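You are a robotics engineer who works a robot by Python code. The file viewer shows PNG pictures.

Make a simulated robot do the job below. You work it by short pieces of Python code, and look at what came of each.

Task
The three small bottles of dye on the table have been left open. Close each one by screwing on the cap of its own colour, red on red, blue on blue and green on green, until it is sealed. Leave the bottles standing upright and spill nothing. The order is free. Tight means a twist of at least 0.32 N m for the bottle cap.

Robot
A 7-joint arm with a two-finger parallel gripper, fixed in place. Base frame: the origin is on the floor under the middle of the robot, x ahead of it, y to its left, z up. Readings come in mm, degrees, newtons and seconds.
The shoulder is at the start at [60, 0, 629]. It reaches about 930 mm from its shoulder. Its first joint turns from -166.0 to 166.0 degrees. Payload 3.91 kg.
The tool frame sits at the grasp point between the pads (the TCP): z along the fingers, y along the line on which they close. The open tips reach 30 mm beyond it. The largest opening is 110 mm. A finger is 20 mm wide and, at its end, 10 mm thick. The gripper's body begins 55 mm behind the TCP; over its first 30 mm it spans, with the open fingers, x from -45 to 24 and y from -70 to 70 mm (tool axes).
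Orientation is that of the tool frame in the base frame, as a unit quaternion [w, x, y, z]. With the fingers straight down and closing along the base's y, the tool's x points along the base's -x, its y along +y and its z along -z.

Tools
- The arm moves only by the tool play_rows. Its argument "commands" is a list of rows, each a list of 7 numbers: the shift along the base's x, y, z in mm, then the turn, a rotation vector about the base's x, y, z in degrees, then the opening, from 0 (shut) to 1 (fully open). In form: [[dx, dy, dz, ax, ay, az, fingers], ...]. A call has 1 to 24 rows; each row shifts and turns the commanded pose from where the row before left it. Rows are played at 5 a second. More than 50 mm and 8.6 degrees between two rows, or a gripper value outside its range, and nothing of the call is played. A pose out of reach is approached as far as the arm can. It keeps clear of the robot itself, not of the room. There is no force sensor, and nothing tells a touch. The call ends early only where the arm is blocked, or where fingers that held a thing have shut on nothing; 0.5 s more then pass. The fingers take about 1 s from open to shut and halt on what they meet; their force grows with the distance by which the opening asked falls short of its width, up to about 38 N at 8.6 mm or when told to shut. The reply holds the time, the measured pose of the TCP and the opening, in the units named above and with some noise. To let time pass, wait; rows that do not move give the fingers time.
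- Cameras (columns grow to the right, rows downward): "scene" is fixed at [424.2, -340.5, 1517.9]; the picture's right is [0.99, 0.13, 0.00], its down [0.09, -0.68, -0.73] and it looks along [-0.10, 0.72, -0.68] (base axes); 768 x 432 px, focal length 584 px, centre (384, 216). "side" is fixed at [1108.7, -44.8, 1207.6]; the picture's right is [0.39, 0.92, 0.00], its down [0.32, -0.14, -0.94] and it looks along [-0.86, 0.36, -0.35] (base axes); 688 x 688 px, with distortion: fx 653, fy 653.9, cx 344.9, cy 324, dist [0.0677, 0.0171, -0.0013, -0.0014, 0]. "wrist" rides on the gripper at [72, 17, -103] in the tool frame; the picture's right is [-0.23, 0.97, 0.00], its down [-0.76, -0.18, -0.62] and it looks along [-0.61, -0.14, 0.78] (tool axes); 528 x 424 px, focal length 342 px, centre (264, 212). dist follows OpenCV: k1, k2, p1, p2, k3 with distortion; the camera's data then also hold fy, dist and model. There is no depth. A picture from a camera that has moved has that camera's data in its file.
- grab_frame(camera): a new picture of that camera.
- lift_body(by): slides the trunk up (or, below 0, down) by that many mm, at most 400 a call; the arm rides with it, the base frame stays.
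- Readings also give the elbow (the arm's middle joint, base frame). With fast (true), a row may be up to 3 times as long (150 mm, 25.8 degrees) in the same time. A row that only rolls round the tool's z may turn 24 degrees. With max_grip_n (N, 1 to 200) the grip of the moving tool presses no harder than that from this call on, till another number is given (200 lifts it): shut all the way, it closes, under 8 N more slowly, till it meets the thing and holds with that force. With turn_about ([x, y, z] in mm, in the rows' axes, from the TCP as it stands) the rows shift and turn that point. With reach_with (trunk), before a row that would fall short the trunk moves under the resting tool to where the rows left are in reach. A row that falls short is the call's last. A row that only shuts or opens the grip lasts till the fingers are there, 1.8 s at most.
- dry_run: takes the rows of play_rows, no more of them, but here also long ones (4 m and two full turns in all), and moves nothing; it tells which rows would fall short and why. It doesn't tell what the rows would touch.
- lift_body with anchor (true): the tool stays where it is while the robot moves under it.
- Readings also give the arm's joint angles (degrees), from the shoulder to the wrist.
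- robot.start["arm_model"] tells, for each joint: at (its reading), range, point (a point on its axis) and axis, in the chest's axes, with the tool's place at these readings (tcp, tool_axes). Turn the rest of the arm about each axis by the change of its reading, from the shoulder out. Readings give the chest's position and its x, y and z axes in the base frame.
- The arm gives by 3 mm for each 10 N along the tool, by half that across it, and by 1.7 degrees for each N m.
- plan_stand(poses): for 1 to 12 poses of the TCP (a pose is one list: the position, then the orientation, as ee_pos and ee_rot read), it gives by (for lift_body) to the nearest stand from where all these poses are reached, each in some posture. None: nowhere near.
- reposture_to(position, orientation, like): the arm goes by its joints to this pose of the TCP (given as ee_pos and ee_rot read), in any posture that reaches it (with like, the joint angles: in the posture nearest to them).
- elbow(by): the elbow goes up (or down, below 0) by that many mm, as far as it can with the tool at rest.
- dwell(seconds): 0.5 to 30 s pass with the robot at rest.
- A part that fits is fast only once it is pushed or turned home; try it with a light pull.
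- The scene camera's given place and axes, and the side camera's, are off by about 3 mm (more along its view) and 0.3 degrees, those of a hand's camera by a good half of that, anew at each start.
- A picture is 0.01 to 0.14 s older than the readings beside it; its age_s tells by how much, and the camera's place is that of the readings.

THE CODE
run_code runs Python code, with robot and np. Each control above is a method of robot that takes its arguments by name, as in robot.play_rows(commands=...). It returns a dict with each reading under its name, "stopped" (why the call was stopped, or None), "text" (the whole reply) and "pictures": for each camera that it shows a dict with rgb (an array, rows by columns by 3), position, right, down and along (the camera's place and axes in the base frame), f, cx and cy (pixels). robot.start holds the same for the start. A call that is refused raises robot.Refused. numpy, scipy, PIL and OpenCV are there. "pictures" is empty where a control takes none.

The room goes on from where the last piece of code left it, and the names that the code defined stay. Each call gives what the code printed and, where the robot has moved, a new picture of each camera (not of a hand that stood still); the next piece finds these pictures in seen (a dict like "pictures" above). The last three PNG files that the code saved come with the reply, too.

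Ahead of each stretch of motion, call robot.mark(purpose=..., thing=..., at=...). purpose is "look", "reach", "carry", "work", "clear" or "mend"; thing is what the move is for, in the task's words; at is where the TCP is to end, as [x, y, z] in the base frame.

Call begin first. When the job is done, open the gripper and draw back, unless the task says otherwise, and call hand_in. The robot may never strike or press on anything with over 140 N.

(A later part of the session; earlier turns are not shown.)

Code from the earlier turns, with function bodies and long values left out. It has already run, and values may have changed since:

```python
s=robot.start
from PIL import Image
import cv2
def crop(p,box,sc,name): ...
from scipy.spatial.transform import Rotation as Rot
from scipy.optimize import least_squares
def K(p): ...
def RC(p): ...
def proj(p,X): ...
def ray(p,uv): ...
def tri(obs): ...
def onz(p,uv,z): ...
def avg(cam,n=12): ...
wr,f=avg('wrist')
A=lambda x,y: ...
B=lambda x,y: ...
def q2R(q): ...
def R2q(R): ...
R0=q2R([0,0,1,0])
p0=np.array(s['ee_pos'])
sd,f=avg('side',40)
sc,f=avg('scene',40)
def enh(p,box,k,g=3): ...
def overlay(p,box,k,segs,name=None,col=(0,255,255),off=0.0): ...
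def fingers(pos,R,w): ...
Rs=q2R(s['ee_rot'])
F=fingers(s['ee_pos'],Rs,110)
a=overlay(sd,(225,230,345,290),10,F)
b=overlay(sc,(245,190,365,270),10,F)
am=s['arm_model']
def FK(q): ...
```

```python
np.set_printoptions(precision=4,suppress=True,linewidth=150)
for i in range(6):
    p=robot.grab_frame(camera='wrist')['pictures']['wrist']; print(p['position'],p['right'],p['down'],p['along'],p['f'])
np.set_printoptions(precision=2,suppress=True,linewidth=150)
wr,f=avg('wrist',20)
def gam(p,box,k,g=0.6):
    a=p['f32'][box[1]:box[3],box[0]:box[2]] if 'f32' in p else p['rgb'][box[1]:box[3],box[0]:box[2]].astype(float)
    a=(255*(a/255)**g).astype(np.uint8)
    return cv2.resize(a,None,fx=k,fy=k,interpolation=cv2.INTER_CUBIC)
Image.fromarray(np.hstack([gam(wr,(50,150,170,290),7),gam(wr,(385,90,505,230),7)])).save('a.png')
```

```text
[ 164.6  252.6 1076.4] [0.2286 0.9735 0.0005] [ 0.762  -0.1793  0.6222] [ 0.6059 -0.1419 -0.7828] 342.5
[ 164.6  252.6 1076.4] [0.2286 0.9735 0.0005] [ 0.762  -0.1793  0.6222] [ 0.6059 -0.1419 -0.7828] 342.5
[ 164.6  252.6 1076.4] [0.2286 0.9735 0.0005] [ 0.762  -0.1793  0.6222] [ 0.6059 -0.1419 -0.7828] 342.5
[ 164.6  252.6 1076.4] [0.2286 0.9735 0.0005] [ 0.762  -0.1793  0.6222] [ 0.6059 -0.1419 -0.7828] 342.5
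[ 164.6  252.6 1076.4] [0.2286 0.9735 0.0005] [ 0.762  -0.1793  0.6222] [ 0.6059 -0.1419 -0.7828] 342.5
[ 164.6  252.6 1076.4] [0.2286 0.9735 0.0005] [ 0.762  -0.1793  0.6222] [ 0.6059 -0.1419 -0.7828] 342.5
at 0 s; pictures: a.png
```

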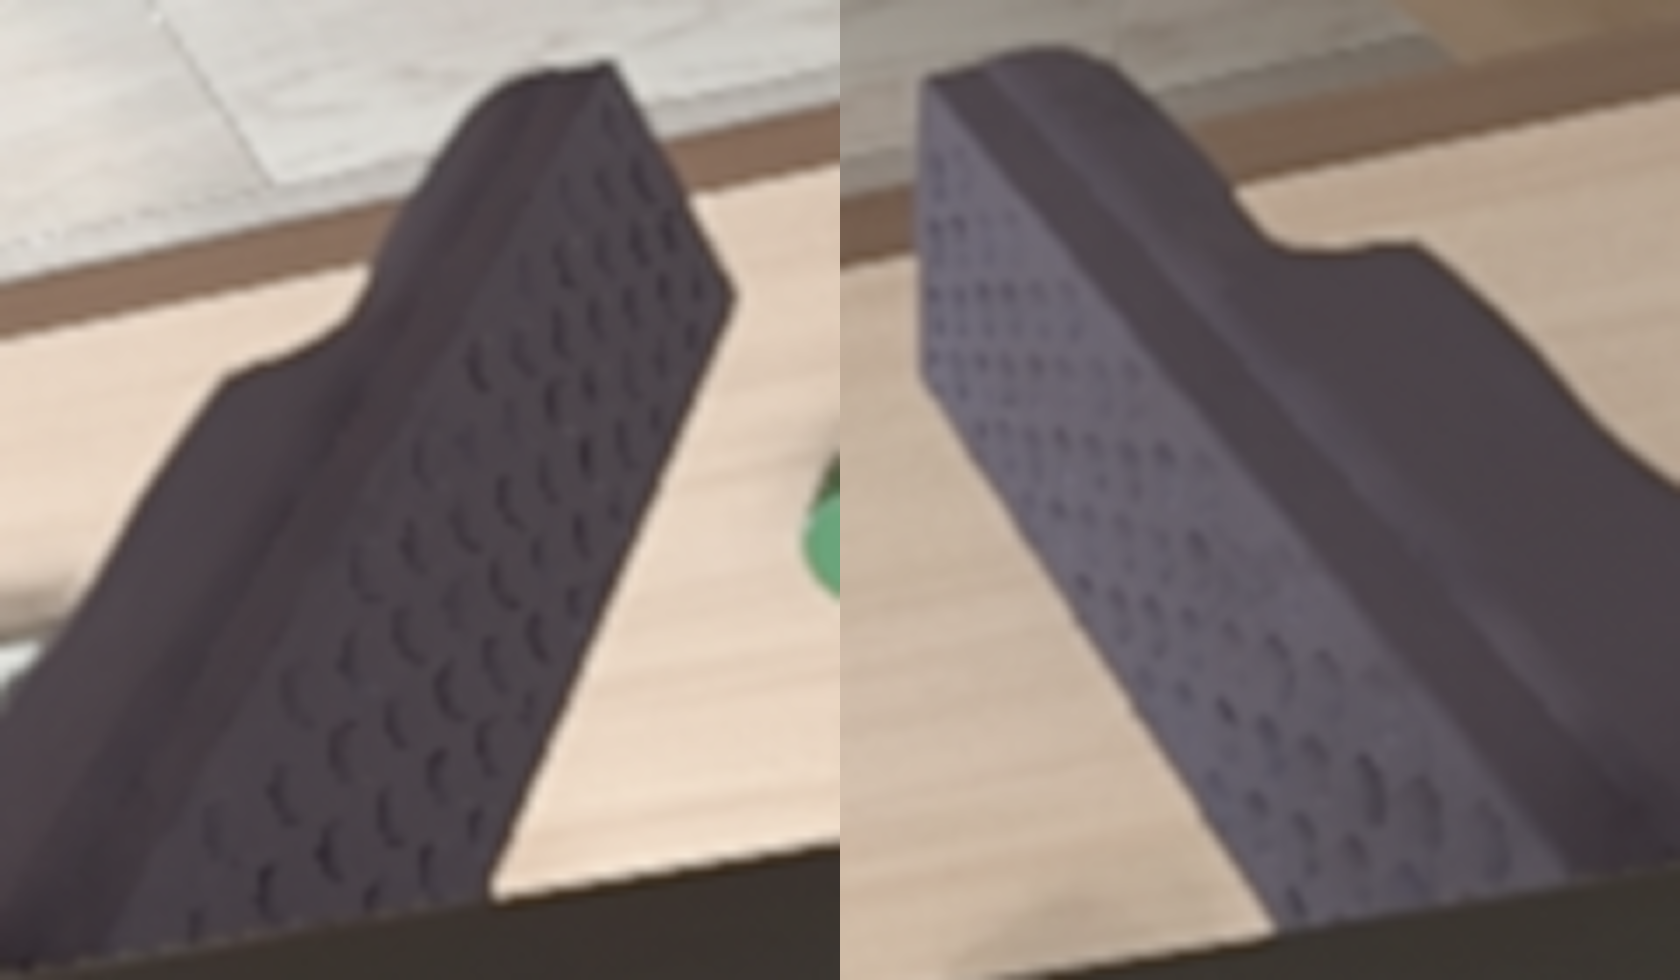

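```python
Lf=lambda x,y:np.array((50+x/7,150+y/7)); Rf=lambda x,y:np.array((385+(x-840)/7,90+y/7))
cor=[([10,-55,30],Lf(611,60)),([-10,-55,30],Lf(738,297)),([10,55,30],Rf(921,78)),([-10,55,30],Rf(918,374))]
lin=[((-10,-55),Lf(488,890)),((-10,55),Rf(1275,930)),((10,-55),Lf(100,955)),((10,55),Rf(1572,872))]
wt0=dict(position=Rs.inv().apply(wr['position']-p0),right=Rs.inv().apply(wr['right']),down=Rs.inv().apply(wr['down']),along=Rs.inv().apply(wr['along']),f=wr['f'],cx=264.,cy=212.)
print(wt0)
def pert(p,x):
    q=dict(p); R=Rot.from_rotvec(np.radians(x[3:6])); q['position']=p['position']+x[:3]
    for k in ('right','down','along'): q[k]=R.apply(p[k])
    return q
def fres(c):
    r=[]
    for X,uv in cor: r+=list(proj(c,X)[0]-uv)
    for (x,y),uv in lin:
        a,b=proj(c,[[x,y,30],[x,y,-30]]); d=(b-a)/np.linalg.norm(b-a); r.append((uv-a)@np.array([-d[1],d[0]]))
    return np.array(r)
for sr in (0.2,5):
    o=least_squares(lambda x:np.r_[fres(pert(wt0,x))/0.4,x[:3]/3,x[3:]/sr],np.zeros(6))
    print(o.x,pert(wt0,o.x)['position'],fres(pert(wt0,o.x)))
    if sr==0.2: wt=pert(wt0,o.x)
```

```text
{'position': array([  74.4 ,   17.99, -103.24]), 'right': array([-0.23,  0.97, -0.  ]), 'down': array([-0.76, -0.18, -0.62]), 'along': array([-0.61, -0.14,  0.78]), 'f': 342.5, 'cx': 264.0, 'cy': 212.0}
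[-4.03 -2.35  1.87  0.02 -0.39  0.03] [  70.37   15.64 -101.36] [-0.54 -1.36  0.68  1.09 -0.23 -1.23 -0.13  1.45  1.71 -0.99 -0.88  0.5 ]
[-3.77 -2.39  2.23  0.01 -0.56  0.01] [  70.63   15.61 -101.01] [-0.78 -1.44  0.51  1.   -0.05 -1.35 -0.02  1.34  1.75 -1.01 -0.65  0.33]
at 0 s; pictures: none, as the robot has not moved
```

```python
cmdP=p0.copy(); cmdR=Rs; cmdG=1.0
LOG=[]
def Rz(a): return Rot.from_rotvec([0,0,np.radians(a)])
def mkrows(poses):
    P,R=cmdP,cmdR; rows=[]
    for p,r,g in poses:
        rows.append([float(v) for v in (*(np.array(p)-P),*np.degrees((r*R.inv()).as_rotvec()),g)]); P,R=np.array(p,float),r
    return rows
def camtool(p):
    # tool pose implied by the wrist camera's data
    M=RC(p).T@RC(wt0); R=Rot.from_matrix(M); return p['position']-R.apply(wt0['position']),R
def report(r):
    print(r['stopped'],'t',r.get('time_s'),'pos',r['ee_pos'],'rot',r['ee_rot'],'grip',r['grip_width'],'q',r['joint angles'],'trunk',r['trunk travel left (down, up)'])
    w=r['pictures'].get('wrist') or robot.grab_frame(camera='wrist')['pictures']['wrist']
    P,R=camtool(w)
    print(' cmd',cmdP,'meas-cmd',np.array(r['ee_pos'])-cmdP,'cam-cmd',P-cmdP,'rot err',np.degrees((R*cmdR.inv()).as_rotvec()))
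    LOG.append((cmdP.copy(),cmdR,P,R,{k:v for k,v in r.items() if k!='pictures'}))
def play(poses,check=True,**kw):
    global cmdP,cmdR,cmdG
    rows=mkrows(poses)
    if check:
        d=robot.dry_run(commands=rows)['text']
        if 'every row is in reach' not in d: print(d); raise RuntimeError('reach')
    r=robot.play_rows(commands=rows,**kw)
    cmdP,cmdR,cmdG=np.array(poses[-1][0],float),poses[-1][1],poses[-1][2]
    report(r)
    if r['stopped']: print(r['text'])
    return r
def prof(n,k=2):
    v=np.ones(n)
    for i in range(min(k,n//2)): v[i]=v[-1-i]=(i+1)/(k+1)
    return np.cumsum(v)/v.sum()
def wcam(p):
    P,R=camtool(p); q=dict(p); q['position']=P+R.apply(wt['position'])
    for k in ('right','down','along'): q[k]=R.apply(wt[k])
    return q
W0=wr
print(tri([(sc,A(173,797)),(sd,B(135,317)),(wcam(wr),(140+966/6,160+235/6))]))
tgt=np.array([410,237,825.])
u=prof(24,2)
poses=[]
for t in u:
    txy=1-(1-t)**1.5
    poses.append((np.r_[p0[:2]+(tgt-p0)[:2]*txy,p0[2]+(tgt[2]-p0[2])*t],Rz(186*t)*R0,1-0.5*min(1,t*1.3)))
robot.mark(purpose='reach',thing='red cap',at=[410,237,772])
r=play(poses)
print(r['text'], r['pictures'].keys())
```

```text
(array([410.54, 237.19, 756.22]), [array([-0.7, -1.2]), array([-0.1,  1.3]), array([-0.7,  0.7])])
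None t 6.0 pos [409.3, 237.1, 826.0] rot [0.002, 0.999, 0.051, -0.001] grip 55.3 q [-60.7, 6.3, -29.8, 84.8, 3.0, 89.7, -154.7] trunk [-184.0, 6.0]
 cmd [410. 237. 825.] meas-cmd [-0.7  0.1  1. ] cam-cmd [-2.72  0.88  2.1 ] rot err [-0.1   0.04 -0.11]
time_s: 6.0
ee_pos: [409.3, 237.1, 826.0]
ee_rot: [0.002, 0.999, 0.051, -0.001]
grip_width: 55.3
joint angles: [-60.7, 6.3, -29.8, 84.8, 3.0, 89.7, -154.7]
elbow: [112.6, 55.4, 998.6]
joints allow a turn about the tool's z of: [360.0, -20.0]
trunk travel left (down, up): [-184.0, 6.0]
chest position: [0.4, 1.4, 628.2]
chest axes: [[1.0, 0.0, -0.0011], [0.0, 1.0, -0.0022], [0.0011, 0.0022, 1.0]] dict_keys([])
at 6 s; pictures: scene, wrist, side
```

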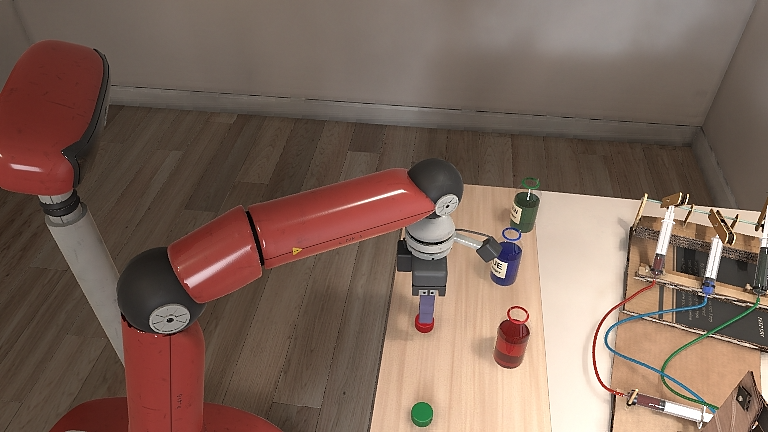

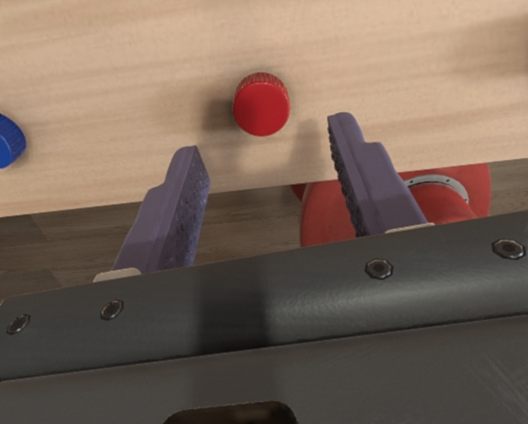

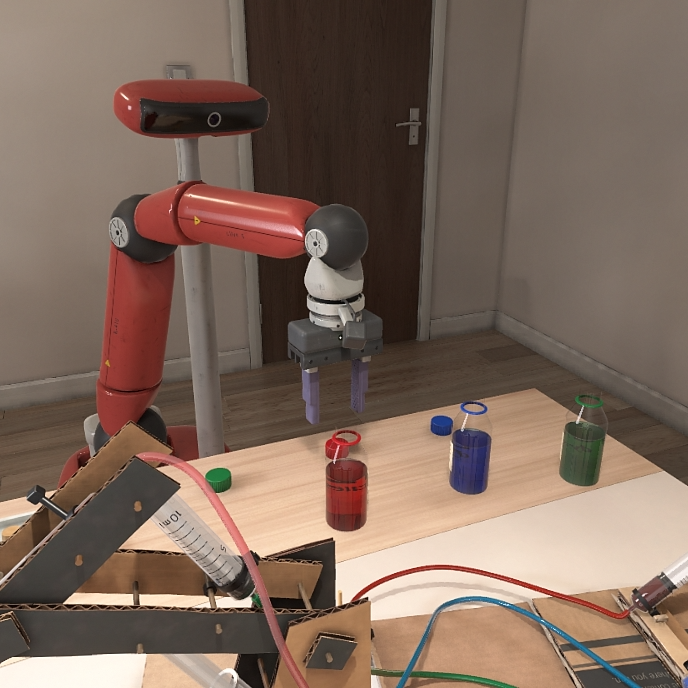

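```python
from scipy.ndimage import map_coordinates, gaussian_filter1d
from scipy.spatial import ConvexHull
W1,_=avg('wrist',10); sc1,_=avg('scene',15); sd1,_=avg('side',15)
TH=np.linspace(0,2*np.pi,91)
def circ(c,r,R=None):
    v=np.c_[r*np.cos(TH),r*np.sin(TH),0*TH]
    return np.array(c)+(v if R is None else R.apply(v))
def hull(p,pts):
    uv=proj(p,pts); return uv[ConvexHull(uv).vertices]
def cappts(c,r,h,R=None,b=0.6):
    c=np.array(c,float); ez=np.array([0,0,1.]) if R is None else R.apply([0,0,1.])
    return np.vstack([circ(c,r-b,R),circ(c-ez*b,r,R),circ(c-ez*h,r,R)])
def sdist(H,E):
    d=np.roll(H,-1,0)-H; L=np.linalg.norm(d,axis=1); k=L>1e-6; n=np.c_[d[k,1],-d[k,0]]/L[k,None]
    return (E@n.T-(H[k]*n).sum(1)).max(1)
def edges(p,H,w=4,n=60,chan=None):
    img=p['f32']; Hc=np.vstack([H,H[:1]]); L=np.r_[0,np.cumsum(np.linalg.norm(np.diff(Hc,axis=0),axis=1))]
    out=[]
    f=lambda t:np.array([np.interp(t%L[-1],L,Hc[:,0]),np.interp(t%L[-1],L,Hc[:,1])])
    for t in np.linspace(0,L[-1],n,endpoint=False):
        P=f(t); d=f(t+1)-f(t-1); d/=np.linalg.norm(d); nn=np.array([d[1],-d[0]])
        ss=np.arange(-w-1,w+1.01,0.1); Q=P+ss[:,None]*nn-0.5
        v=np.stack([map_coordinates(img[...,c],[Q[:,1],Q[:,0]],order=1,mode='nearest') for c in range(3)],1)
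        g=gaussian_filter1d(v,6,axis=0,order=1)
        g=np.linalg.norm(g,axis=1) if chan is None else -(g@np.array(chan))
        i=10+np.argmax(g[10:-10]); out.append(P+ss[i]*nn)
    return np.array(out)
def showfit(p,H,E,k=8,m=8,size=None):
    c=H.mean(0); hw=int(np.abs(H-c).max()+m); x0,y0=max(0,int(c[0])-hw),max(0,int(c[1])-hw)
    sub=np.zeros((2*hw,2*hw,3),np.uint8); t=p['rgb'][y0:y0+2*hw,x0:x0+2*hw]; sub[:t.shape[0],:t.shape[1]]=t
    size=size or 400; k=size/(2*hw)
    a=cv2.resize(sub,(size,size),interpolation=cv2.INTER_CUBIC)
    cv2.polylines(a,[np.round((H-[x0,y0])*k*16).astype(np.int32)],True,(0,255,255),1,cv2.LINE_AA,4)
    for e in E: cv2.circle(a,tuple(int(v) for v in np.round((e-[x0,y0])*k)),1,(255,255,0),-1)
    return a
def capedges(p,c,r=14.7,h=16,w=5):
    c=np.array(c,float)
    for ww in (w,2.5,1.5):
        E=edges(p,hull(p,cappts(c,r,h)),ww)
        c0=c.copy()
        c=least_squares(lambda x:np.r_[sdist(hull(p,cappts(x,r,h)),E),(x-c0)/10],c,loss='soft_l1',f_scale=0.3).x
    return E,c
CAP=dict(r=[410.5,237.2,756.2],g=[420.5,78,756],b=[410.5,396,756])
obs=[];ims=[]
for nm,p,cs in (('W0',wcam(W0),'rg'),('W1',wcam(W1),'r'),('sc',sc,'rgb'),('sd',sd,'gb')):
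    for c in cs:
        E,x=capedges(p,CAP[c]); obs.append((nm,c,E)); print(nm,c,x); ims.append(showfit(p,hull(p,cappts(x,14.7,16)),E))
Image.fromarray(np.vstack([np.hstack(ims[:4]),np.hstack(ims[4:8])])).save('a.png')
P,R=camtool(W1)
print(FK(r['joint angles'])[0],P)
F=fingers(P,R,55.3)
a=overlay(sd1,(280,350,400,430),10,F); b=overlay(sc1,(370,260,490,340),10,F)
Image.fromarray(np.vstack([a,b])).save('b.png')
overlay(wcam(W1),(100,50,430,280),4,F,'c.png')
```

```text
W0 r [408.95 238.25 759.31]
W0 g [423.03  78.09 753.71]
W1 r [408.78 239.1  756.87]
sc r [412.24 222.9  772.54]
sc g [422.07  64.93 775.44]
sc b [412.06 387.1  764.19]
sd g [425.68  77.16 761.6 ]
sd b [416.03 393.37 761.85]
[407.84 234.81 828.19] [407.28 237.88 827.1 ]
at 6 s; pictures: a.png, b.png, c.png
```

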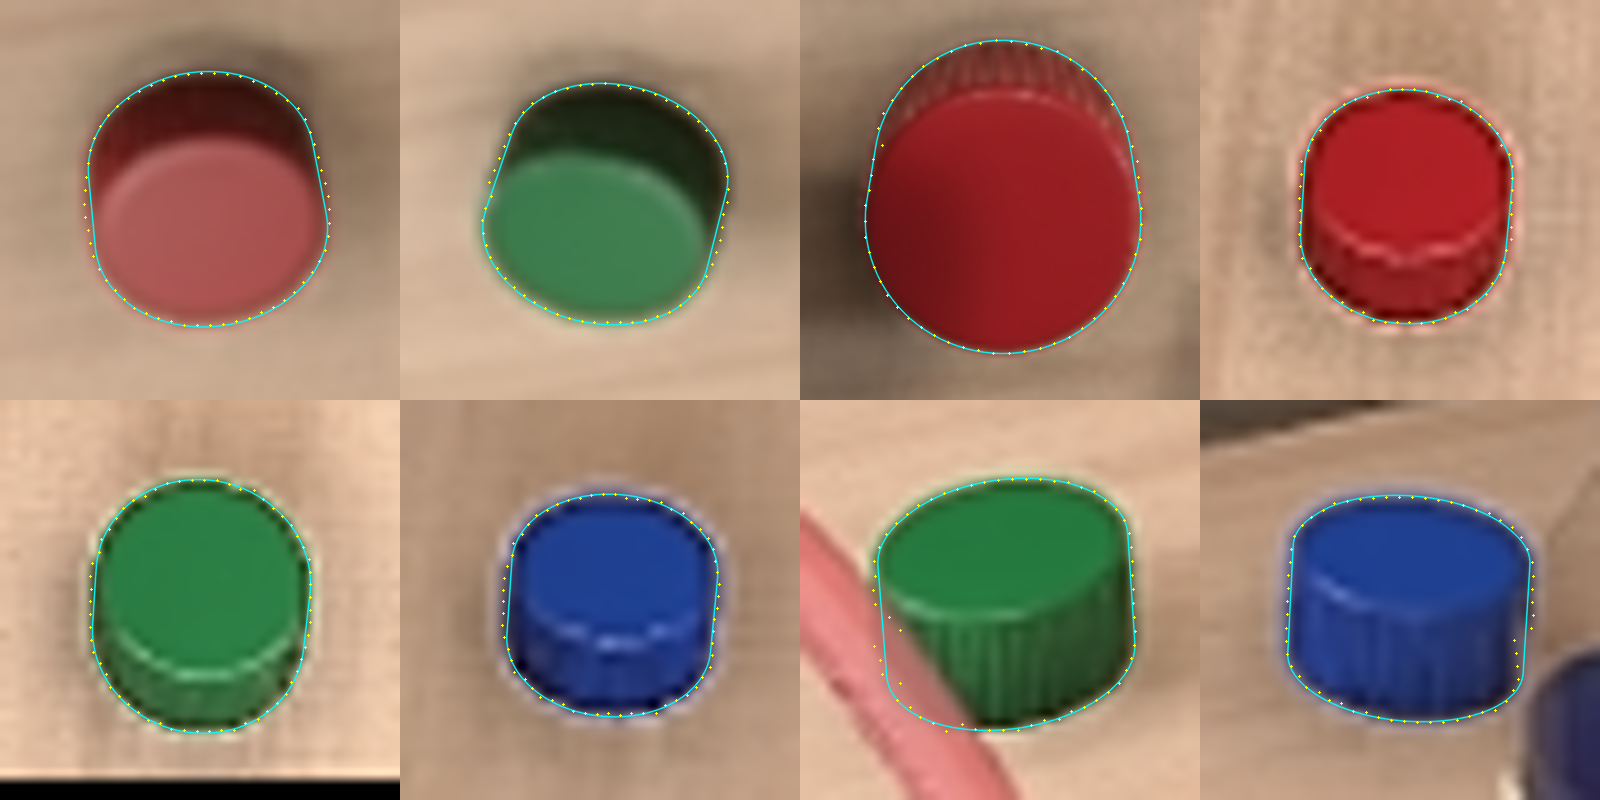

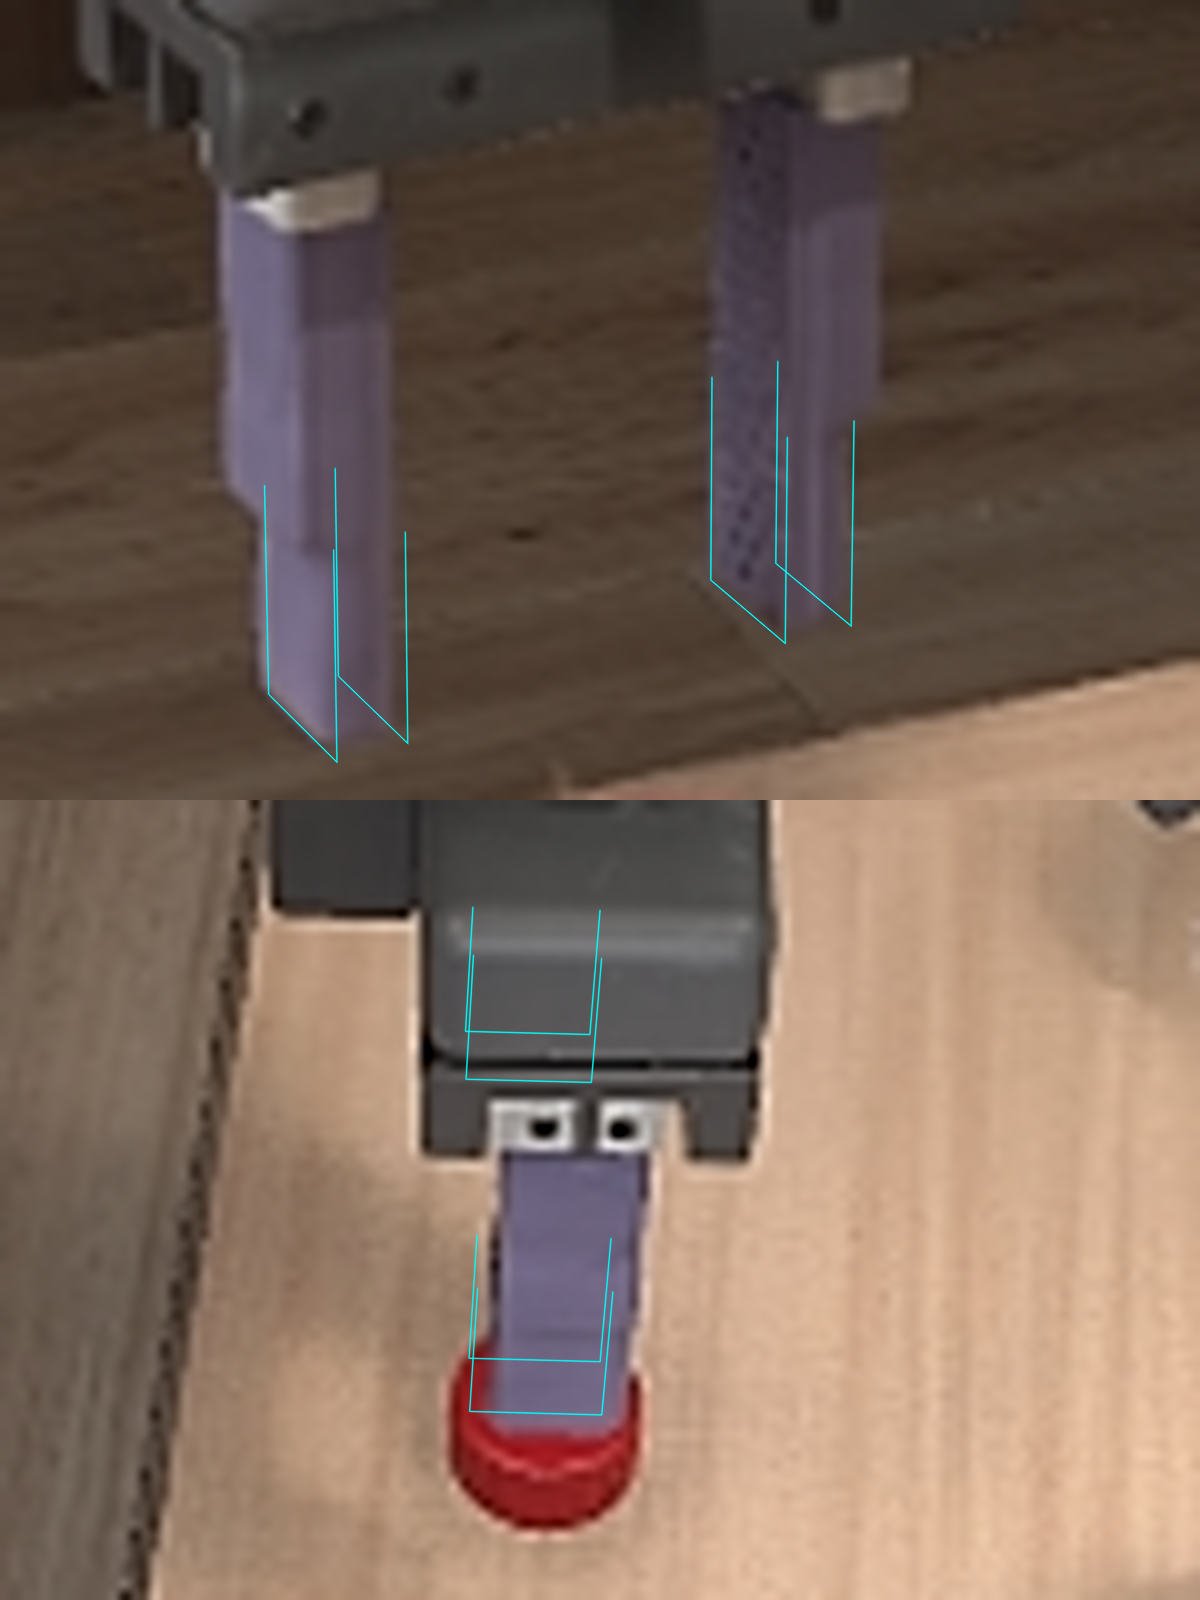

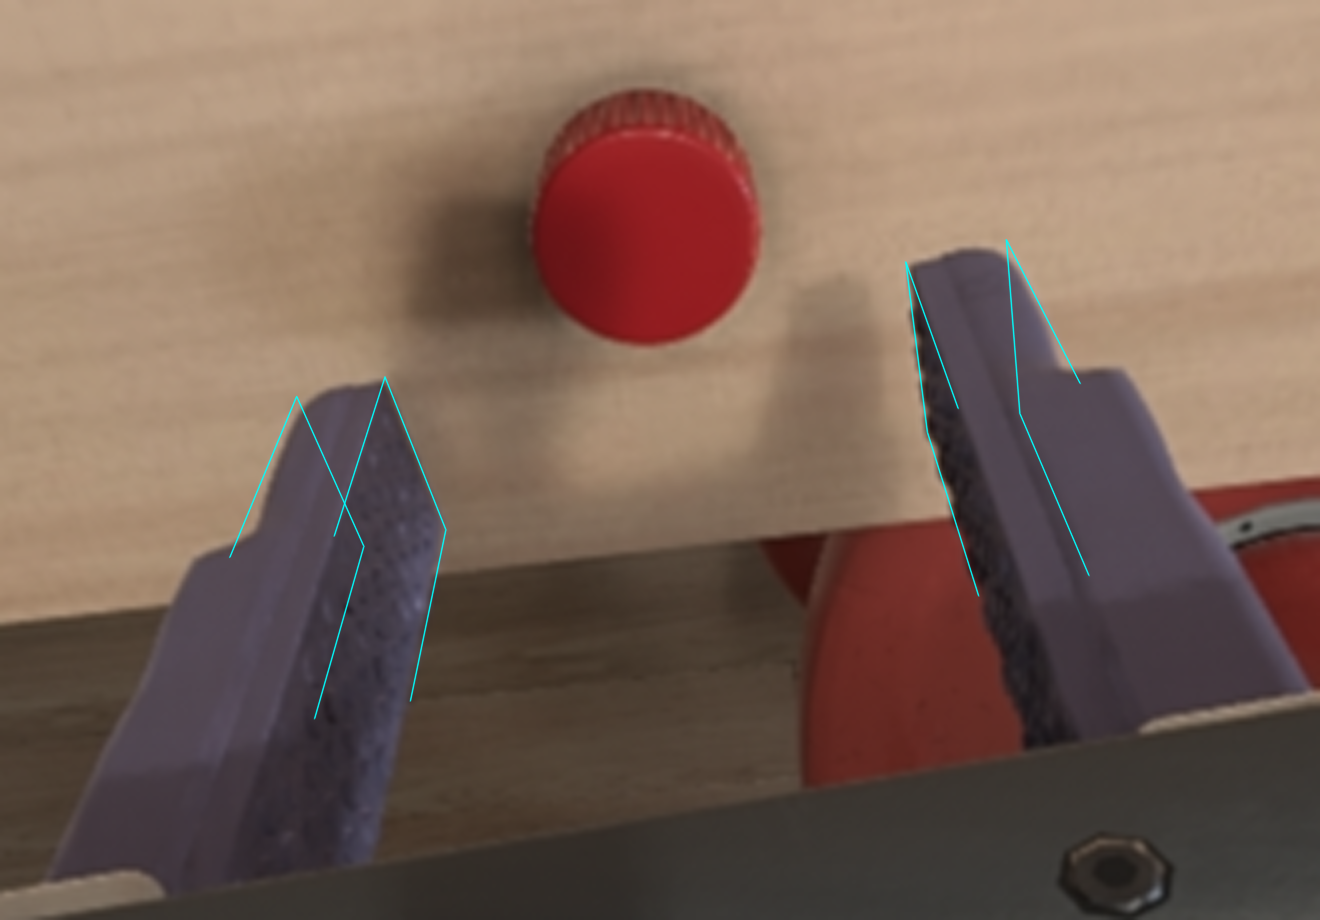

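```python
RING=dict(r=[543.5,194.5,847],b=[538.5,358,847],g=[575.5,493,847])
def ringpts(c,r,h,R=None):
    c=np.array(c,float); return np.vstack([circ(c+[0,0,h/2],r-0.6),circ(c,r),circ(c-[0,0,h/2],r-0.6)])
def ringedges(p,c,r=15.8,h=2.6,w=2.0,chan=None):
    c=np.array(c,float)
    for ww in (w,1.2,1.0):
        E=edges(p,hull(p,ringpts(c,r,h)),ww,chan=chan); c0=c.copy()
        c=least_squares(lambda x:np.r_[sdist(hull(p,ringpts(x,r,h)),E),(x-c0)/10],c,loss='soft_l1',f_scale=0.3).x
    return E,c
CH=dict(r=[1,-1.2,-0.4],g=[-1.2,1,-0.5],b=[-1,-0.6,1])
robs=[];ims=[]
for nm,p in (('sc',sc),('sd',sd)):
    for c in 'rbg':
        E,x=ringedges(p,RING[c],chan=CH[c] if c!='g' else [-1,1.3,-0.3]); robs.append((nm,c,E)); ims.append(showfit(p,hull(p,ringpts(x,15.8,2.6)),E))
Image.fromarray(np.vstack([np.hstack(ims[:3]),np.hstack(ims[3:])])).save('a.png')
WV={'W0':W0,'W1':W1}
P1,R1=camtool(W1)
tipobs=[('sd','W0',proj(sd,p0+Rs.apply([0,0,30]))[0]+[-0.4,-1.3]),('sc','W0',proj(sc,p0+Rs.apply([0,0,30]))[0]+[0.75,1.5]),
        ('sd','W1',proj(sd,P1+R1.apply([0,0,30]))[0]+[-0.6,-0.8]),('sc','W1',proj(sc,P1+R1.apply([0,0,30]))[0]+[2.4,2.3])]
eeobs=[(p0,Rs,p0),(P1,R1,np.array(r['ee_pos']))]
def unpack(x):
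    d=dict(dl=x[0:3],w=x[3:9],sc=x[9:15],sd=x[15:21],cr=x[21],ch=x[22],cz=x[23],rr=x[24],rh=x[25],rz=x[26],pw=x[27])
    i=28; d['cap']={};d['ring']={}
    for c in CAP: d['cap'][c]=np.r_[x[i:i+2],d['cz']]; i+=2
    for c in RING: d['ring'][c]=np.r_[x[i:i+2],d['rz']]; i+=2
    return d
def toolpose(p,d):
    P,R=camtool(p); return P+R.apply(d['dl']),R
def getcam(nm,d):
    if isinstance(nm,str) and nm=='sc': return pert(sc,d['sc'])
    if isinstance(nm,str) and nm=='sd': return pert(sd,d['sd'])
    p=WV[nm] if isinstance(nm,str) else nm
    P,R=toolpose(p,d); w=pert(wt0,d['w']); q=dict(p); q['position']=P+R.apply(w['position'])
    for k in ('right','down','along'): q[k]=R.apply(w[k])
    return q
def BAres(x,parts=False):
    d=unpack(x); cams={n:getcam(n,d) for n in ['sc','sd',*WV]}; o={}
    for n,c,E in obs: o['cap',n,c]=sdist(hull(cams[n],cappts(d['cap'][c],d['cr'],d['ch'])),E)/0.7
    for n,c,E in robs: o['ring',n,c]=sdist(hull(cams[n],ringpts(d['ring'][c],d['rr'],d['rh'])),E)/0.8
    for n,w,uv in tipobs:
        P,R=toolpose(WV[w],d); o['tip',n,w]=(proj(cams[n],P+R.apply([0,0,30]))[0]-uv)/0.4
    o['ee']=np.concatenate([(P+R.apply(d['dl'])-e)/0.7 for P,R,e in eeobs])
    w=pert(wt0,d['w']); rr=[]; k=np.array([d['pw']/10,1,1])
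    for X,uv in cor: rr+=list(proj(w,np.array(X)*k)[0]-uv)
    for (xx,y),uv in lin:
        a,b=proj(w,np.array([[xx,y,30],[xx,y,-30]])*k); dd=(b-a)/np.linalg.norm(b-a); rr.append((uv-a)@np.array([-dd[1],dd[0]]))
    o['fing']=np.array(rr)/0.5
    o['prior']=np.r_[(d['w'][:3]+d['dl'])/2,d['w'][3:]/0.2,d['sc'][:3]/4,d['sc'][3:]/0.3,d['sd'][:3]/4,d['sd'][3:]/0.3]
    return o if parts else np.concatenate(list(o.values()))
def BA(verbose=True):
    global D,X
    x0=np.r_[np.zeros(21),14.9,15.5,756,15.8,2.6,847,9.6] if 'D' not in globals() else X[:28]
    x0=np.r_[x0,np.concatenate([CAP[c][:2] for c in CAP]),np.concatenate([RING[c][:2] for c in RING])]
    o=least_squares(BAres,x0,loss='soft_l1',f_scale=1,diff_step=None,x_scale='jac',max_nfev=25); X=o.x; D=unpack(X)
    print(D)
    sg=unpack(np.sqrt(np.diag(np.linalg.pinv(o.jac.T@o.jac)))); print('sig',sg['cap'],sg['ring'])
    if verbose: print({k:round(float(np.sqrt(np.mean(v**2))),2) for k,v in BAres(X,True).items()})
BA()
print(toolpose(W1,D)[0],toolpose(W0,D)[0])
```

```text
{'dl': array([0.98, 0.71, 0.28]), 'w': array([-4.74, -2.22,  1.26,  0.05, -0.06,  0.07]), 'sc': array([-2.2 ,  6.05, -1.68, -0.1 ,  0.05, -0.01]), 'sd': array([-0.27,  2.07, -3.32, -0.03,  0.04,  0.05]), 'cr': np.float64(15.023631084830992), 'ch': np.float64(15.395692444423142), 'cz': np.float64(754.5430365957347), 'rr': np.float64(15.611634979651997), 'rh': np.float64(2.1347756716060333), 'rz': np.float64(844.2604024530872), 'pw': np.float64(9.396211255374476), 'cap': {'r': array([409.34, 238.65, 754.54]), 'g': array([419.2 ,  79.53, 754.54]), 'b': array([409.16, 398.27, 754.54])}, 'ring': {'r': array([541.71, 196.69, 844.26]), 'b': array([536.69, 360.54, 844.26]), 'g': array([573.54, 496.04, 844.26])}}
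sig {'r': array([0.26, 0.22, 0.92]), 'g': array([0.43, 0.44, 0.92]), 'b': array([0.54, 0.75, 0.92])} {'r': array([0.64, 0.63, 0.91]), 'b': array([0.68, 0.78, 0.91]), 'g': array([0.89, 1.18, 0.91])}
{('cap', 'W0', 'r'): 0.3, ('cap', 'W0', 'g'): 0.36, ('cap', 'W1', 'r'): 0.42, ('cap', 'sc', 'r'): 0.28, ('cap', 'sc', 'g'): 0.3, ('cap', 'sc', 'b'): 0.24, ('cap', 'sd', 'g'): 0.55, ('cap', 'sd', 'b'): 0.4, ('ring', 'sc', 'r'): 0.57, ('ring', 'sc', 'b'): 0.26, ('ring', 'sc', 'g'): 0.4, ('ring', 'sd', 'r'): 0.5, ('ring', 'sd', 'b'): 0.28, ('ring', 'sd', 'g'): 0.15, ('tip', 'sd', 'W0'): 0.8, ('tip', 'sc', 'W0'): 1.04, ('tip', 'sd', 'W1'): 0.47, ('tip', 'sc', 'W1'): 0.56, 'ee': 1.04, 'fing': 0.52, 'prior': 0.7}
[408.33 237.28 826.82] [238.02 235.11 972.92]
at 6 s; pictures: a.png
```

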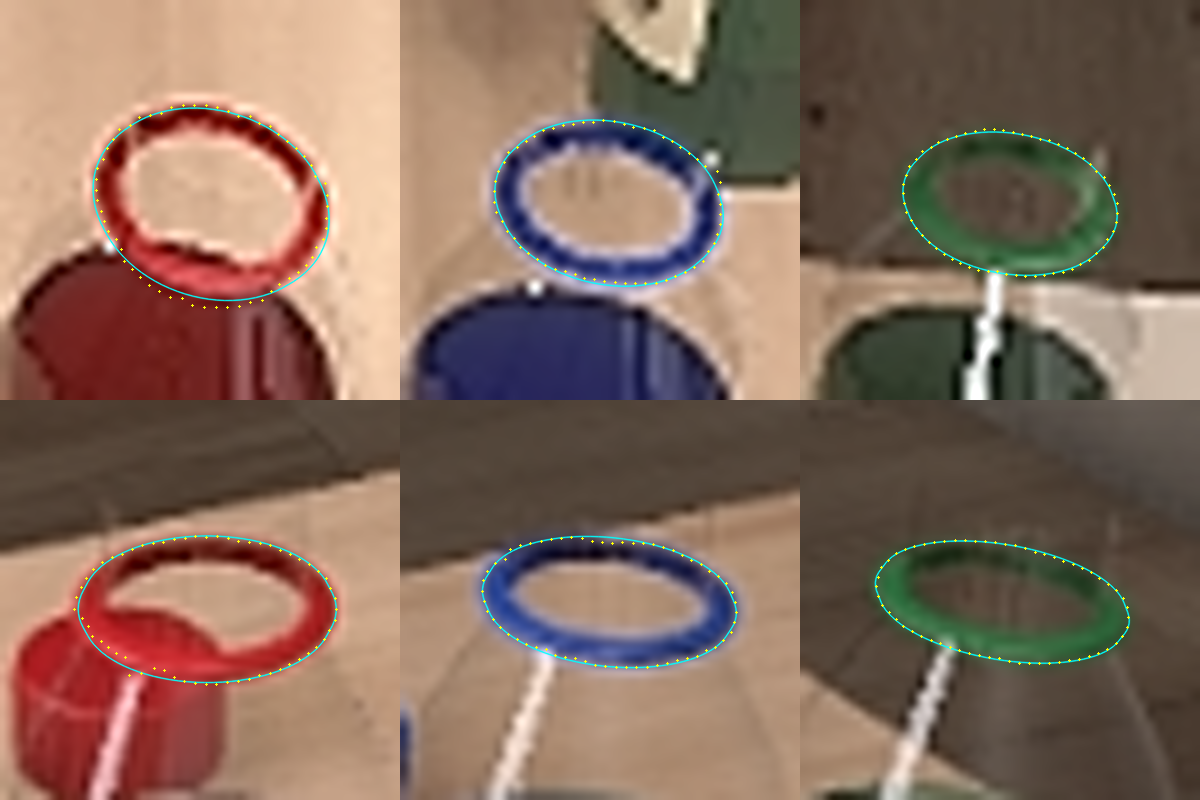

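```python
def line(tgt,n,R=None,g=None,k=2,P=None,Ra=None,g0=None):
    P=cmdP if P is None else np.array(P,float); Ra=cmdR if Ra is None else Ra; g0=cmdG if g0 is None else g0
    R=Ra if R is None else R; g=g0 if g is None else g
    rv=(R*Ra.inv()).as_rotvec()
    return [(P+(np.array(tgt)-P)*t,Rot.from_rotvec(rv*t)*Ra,g0+(g-g0)*t) for t in prof(n,k)]
r=play(line([410.6,238.4,771],5,g=0.38))
W2,_=avg('wrist',8); WV['W2']=W2
P,R=camtool(W2); eeobs.append((P,R,np.array(r['ee_pos'])))
p=getcam('W2',D)
E,x=capedges(p,D['cap']['r'],D['cr'],D['ch']); 
P,R=toolpose(W2,D); print('tool',P,'cap',x,'in tool',R.inv().apply(x-P))
Image.fromarray(showfit(p,hull(p,cappts(x,D['cr'],D['ch'])),E,size=800)).save('a.png')
```

```text
None t 7.2 pos [409.3, 237.2, 772.7] rot [0.001, 0.999, 0.051, -0.001] grip 43.3 q [-60.2, 6.1, -28.7, 94.0, 3.0, 80.7, -154.6] trunk [-184.0, 6.0]
 cmd [410.6 238.4 771. ] meas-cmd [-1.3 -1.2  1.7] cam-cmd [-3.1   1.63  1.73] rot err [-0.03  0.13 -0.05]
tool [408.55 239.42 772.46] cap [409.47 239.87 754.55] in tool [ 1.01 -0.36 17.9 ]
at 7 s; pictures: scene, wrist, side, a.png
```

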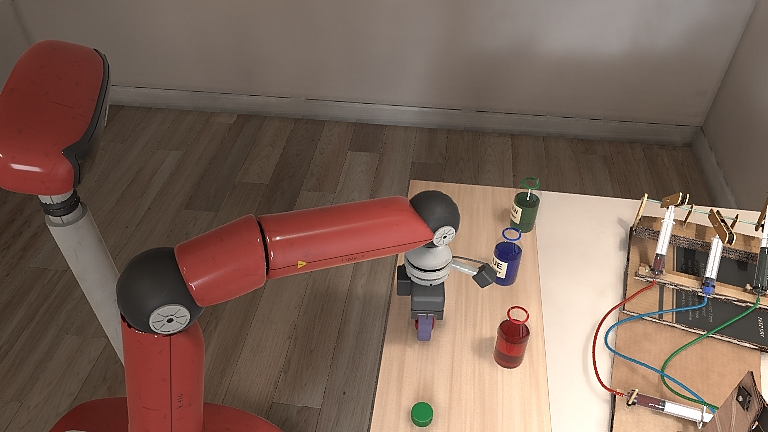

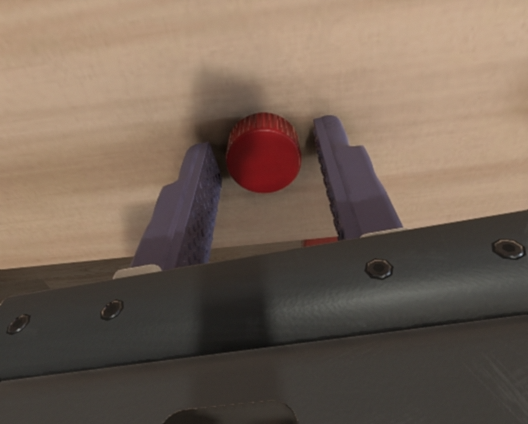

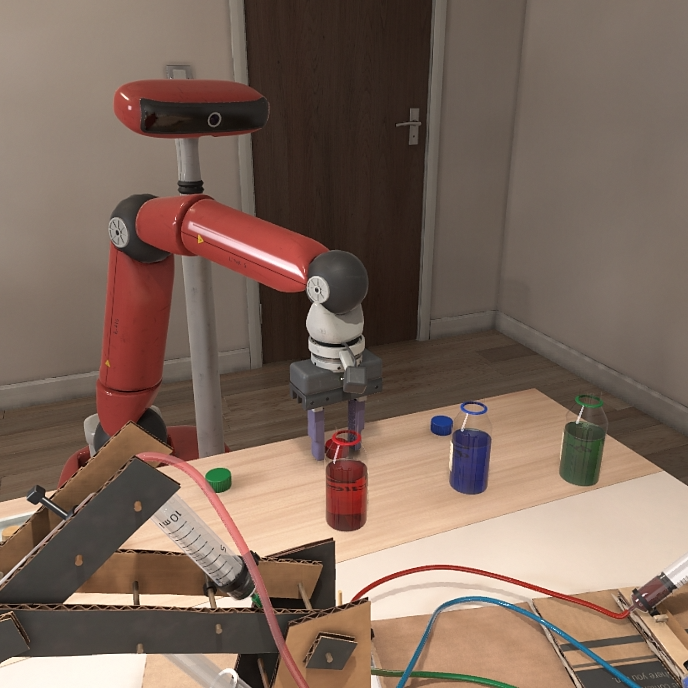

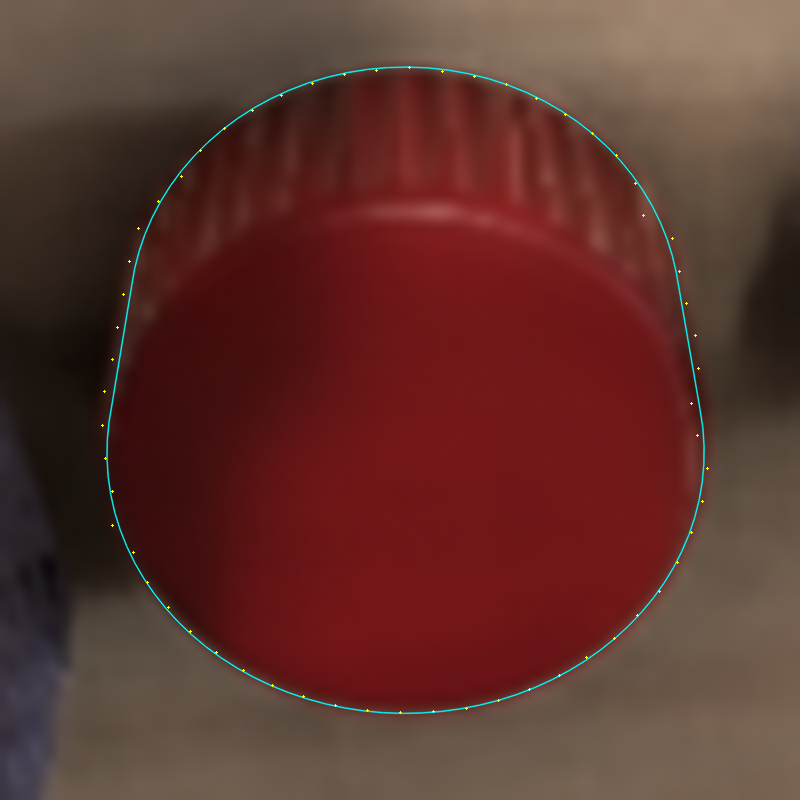

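```python
obs.append(('W2','r',E))
t=cmdP+[1.0,0.3,-1.5]
r=play([(t,cmdR,0.33),(t,cmdR,0.0)])
def toolcam(W):
    q=dict(W); q.update({k:v for k,v in pert(wt0,D['w']).items()}); return q
def capintool(W,x0=(0,0,16.5),Rc=None,name='a.png',w=5):
    p=toolcam(W); Rc=Rc or Rot.from_rotvec([np.pi,0,0]); c=np.array(x0,float)
    for ww in (w,2.5,1.5):
        E=edges(p,hull(p,cappts(c,D['cr'],D['ch'],Rc)),ww,n=90)
        c=least_squares(lambda x:sdist(hull(p,cappts(x,D['cr'],D['ch'],Rc)),E),c,loss='cauchy',f_scale=0.4).x
    if name: Image.fromarray(showfit(p,hull(p,cappts(c,D['cr'],D['ch'],Rc)),E,size=800,m=30)).save(name)
    return c
W,_=avg('wrist',8); print(capintool(W))
```

```text
None t 7.9 pos [410.0, 239.3, 771.7] rot [0.001, 0.999, 0.051, -0.001] grip 29.2 q [-60.1, 6.4, -28.7, 93.9, 3.0, 80.6, -154.7] trunk [-184.0, 6.0]
 cmd [411.6 238.7 769.5] meas-cmd [-1.6  0.6  2.2] cam-cmd [-3.61  1.35  3.08] rot err [-0.06  0.25 -0.04]
[ 0.16 -0.19 17.13]
at 8 s; pictures: scene, wrist, side, a.png
```

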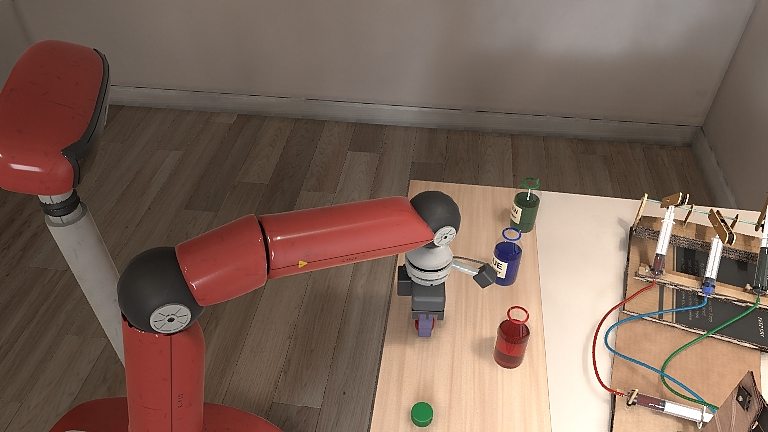

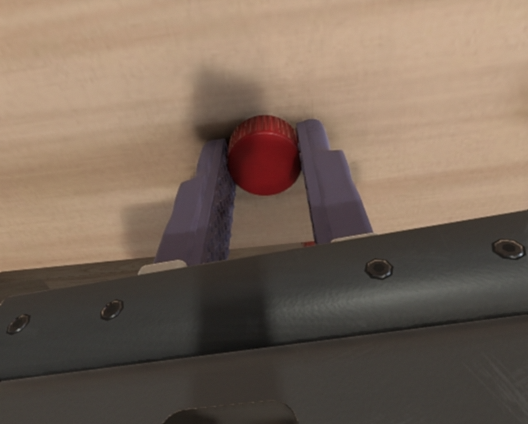

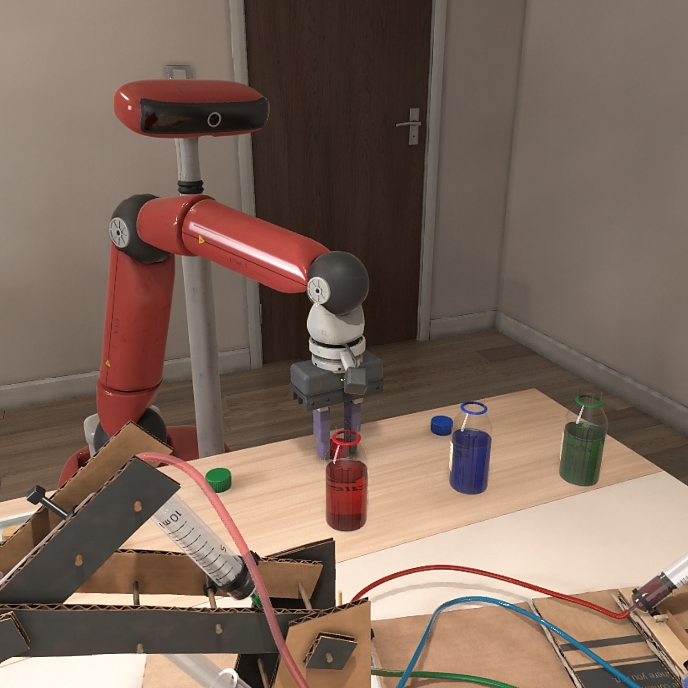

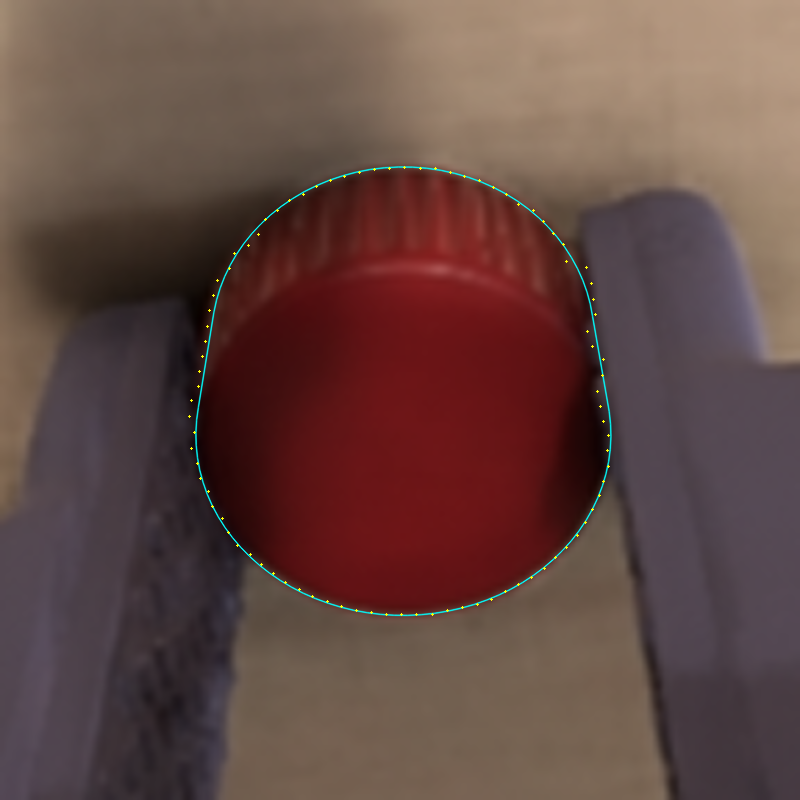

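```python
def bez(ctrl,n,R=None,g=None,k=2,Rf=None):
    C=np.array([cmdP,*ctrl],float); ts=np.linspace(0,1,400)
    from math import comb
    m=len(C)-1; Pts=sum(comb(m,i)*((1-ts)**(m-i)*ts**i)[:,None]*C[i] for i in range(m+1))
    L=np.r_[0,np.cumsum(np.linalg.norm(np.diff(Pts,axis=0),axis=1))]; L/=L[-1]
    R=cmdR if R is None else R; g=cmdG if g is None else g; rv=(R*cmdR.inv()).as_rotvec()
    return [(np.array([np.interp(t,L,Pts[:,j]) for j in range(3)]),(Rot.from_rotvec(rv*t)*cmdR if Rf is None else Rf(t)),cmdG+(g-cmdG)*t) for t in prof(n,k)]
robot.mark(purpose='carry',thing='red cap',at=[542,197,882])
r=play(bez([[412,238,880],[440,228,905],[543,196.5,900]],11,R=Rz(184)*R0,k=3))
W3,_=avg('wrist',10); sc3,_=avg('scene',15); sd3,_=avg('side',15)
ct=capintool(W3,name=None); print(ct)
P,R=toolpose(W3,D); cc=P+R.apply(ct); print('cap top',cc)
def capsegs(c,R=None):
    ez=np.array([0,0,1.]) if R is None else R.apply([0,0,1.])
    return [circ(c,D['cr'],R),circ(np.array(c)-ez*D['ch'],D['cr'],R)]
S=capsegs(cc)+[circ(D['ring']['r'],D['rr'])]
def around(p,X,hw,k,S=[]):
    u=proj(p,X)[0].astype(int); h,w=p['rgb'].shape[:2]; u=np.clip(u,hw,[w-hw,h-hw]); return overlay(p,(u[0]-hw,u[1]-hw,u[0]+hw,u[1]+hw),k,S)
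Image.fromarray(np.hstack([around(pert(sc3,D['sc']),cc-[0,0,20],40,10,S),around(pert(sd3,D['sd']),cc-[0,0,20],40,10,S)])).save('a.png')
Image.fromarray(around(getcam(W3,D),cc-[0,0,20],100,5,S)).save('b.png')
```

```text
None t 10.5 pos [541.7, 196.9, 902.3] rot [0.003, 0.999, 0.033, 0.0] grip 29.2 q [-34.8, 31.1, -31.7, 37.2, 17.1, 114.6, -169.6] trunk [-184.0, 6.0]
 cmd [543.  196.5 900. ] meas-cmd [-1.3  0.4  2.3] cam-cmd [-3.03  1.23  2.74] rot err [-0.23  0.1  -0.06]
[ 0.23 -0.08 17.11]
cap top [541.19 197.11 885.35]
at 11 s; pictures: scene, wrist, side, a.png, b.png
```

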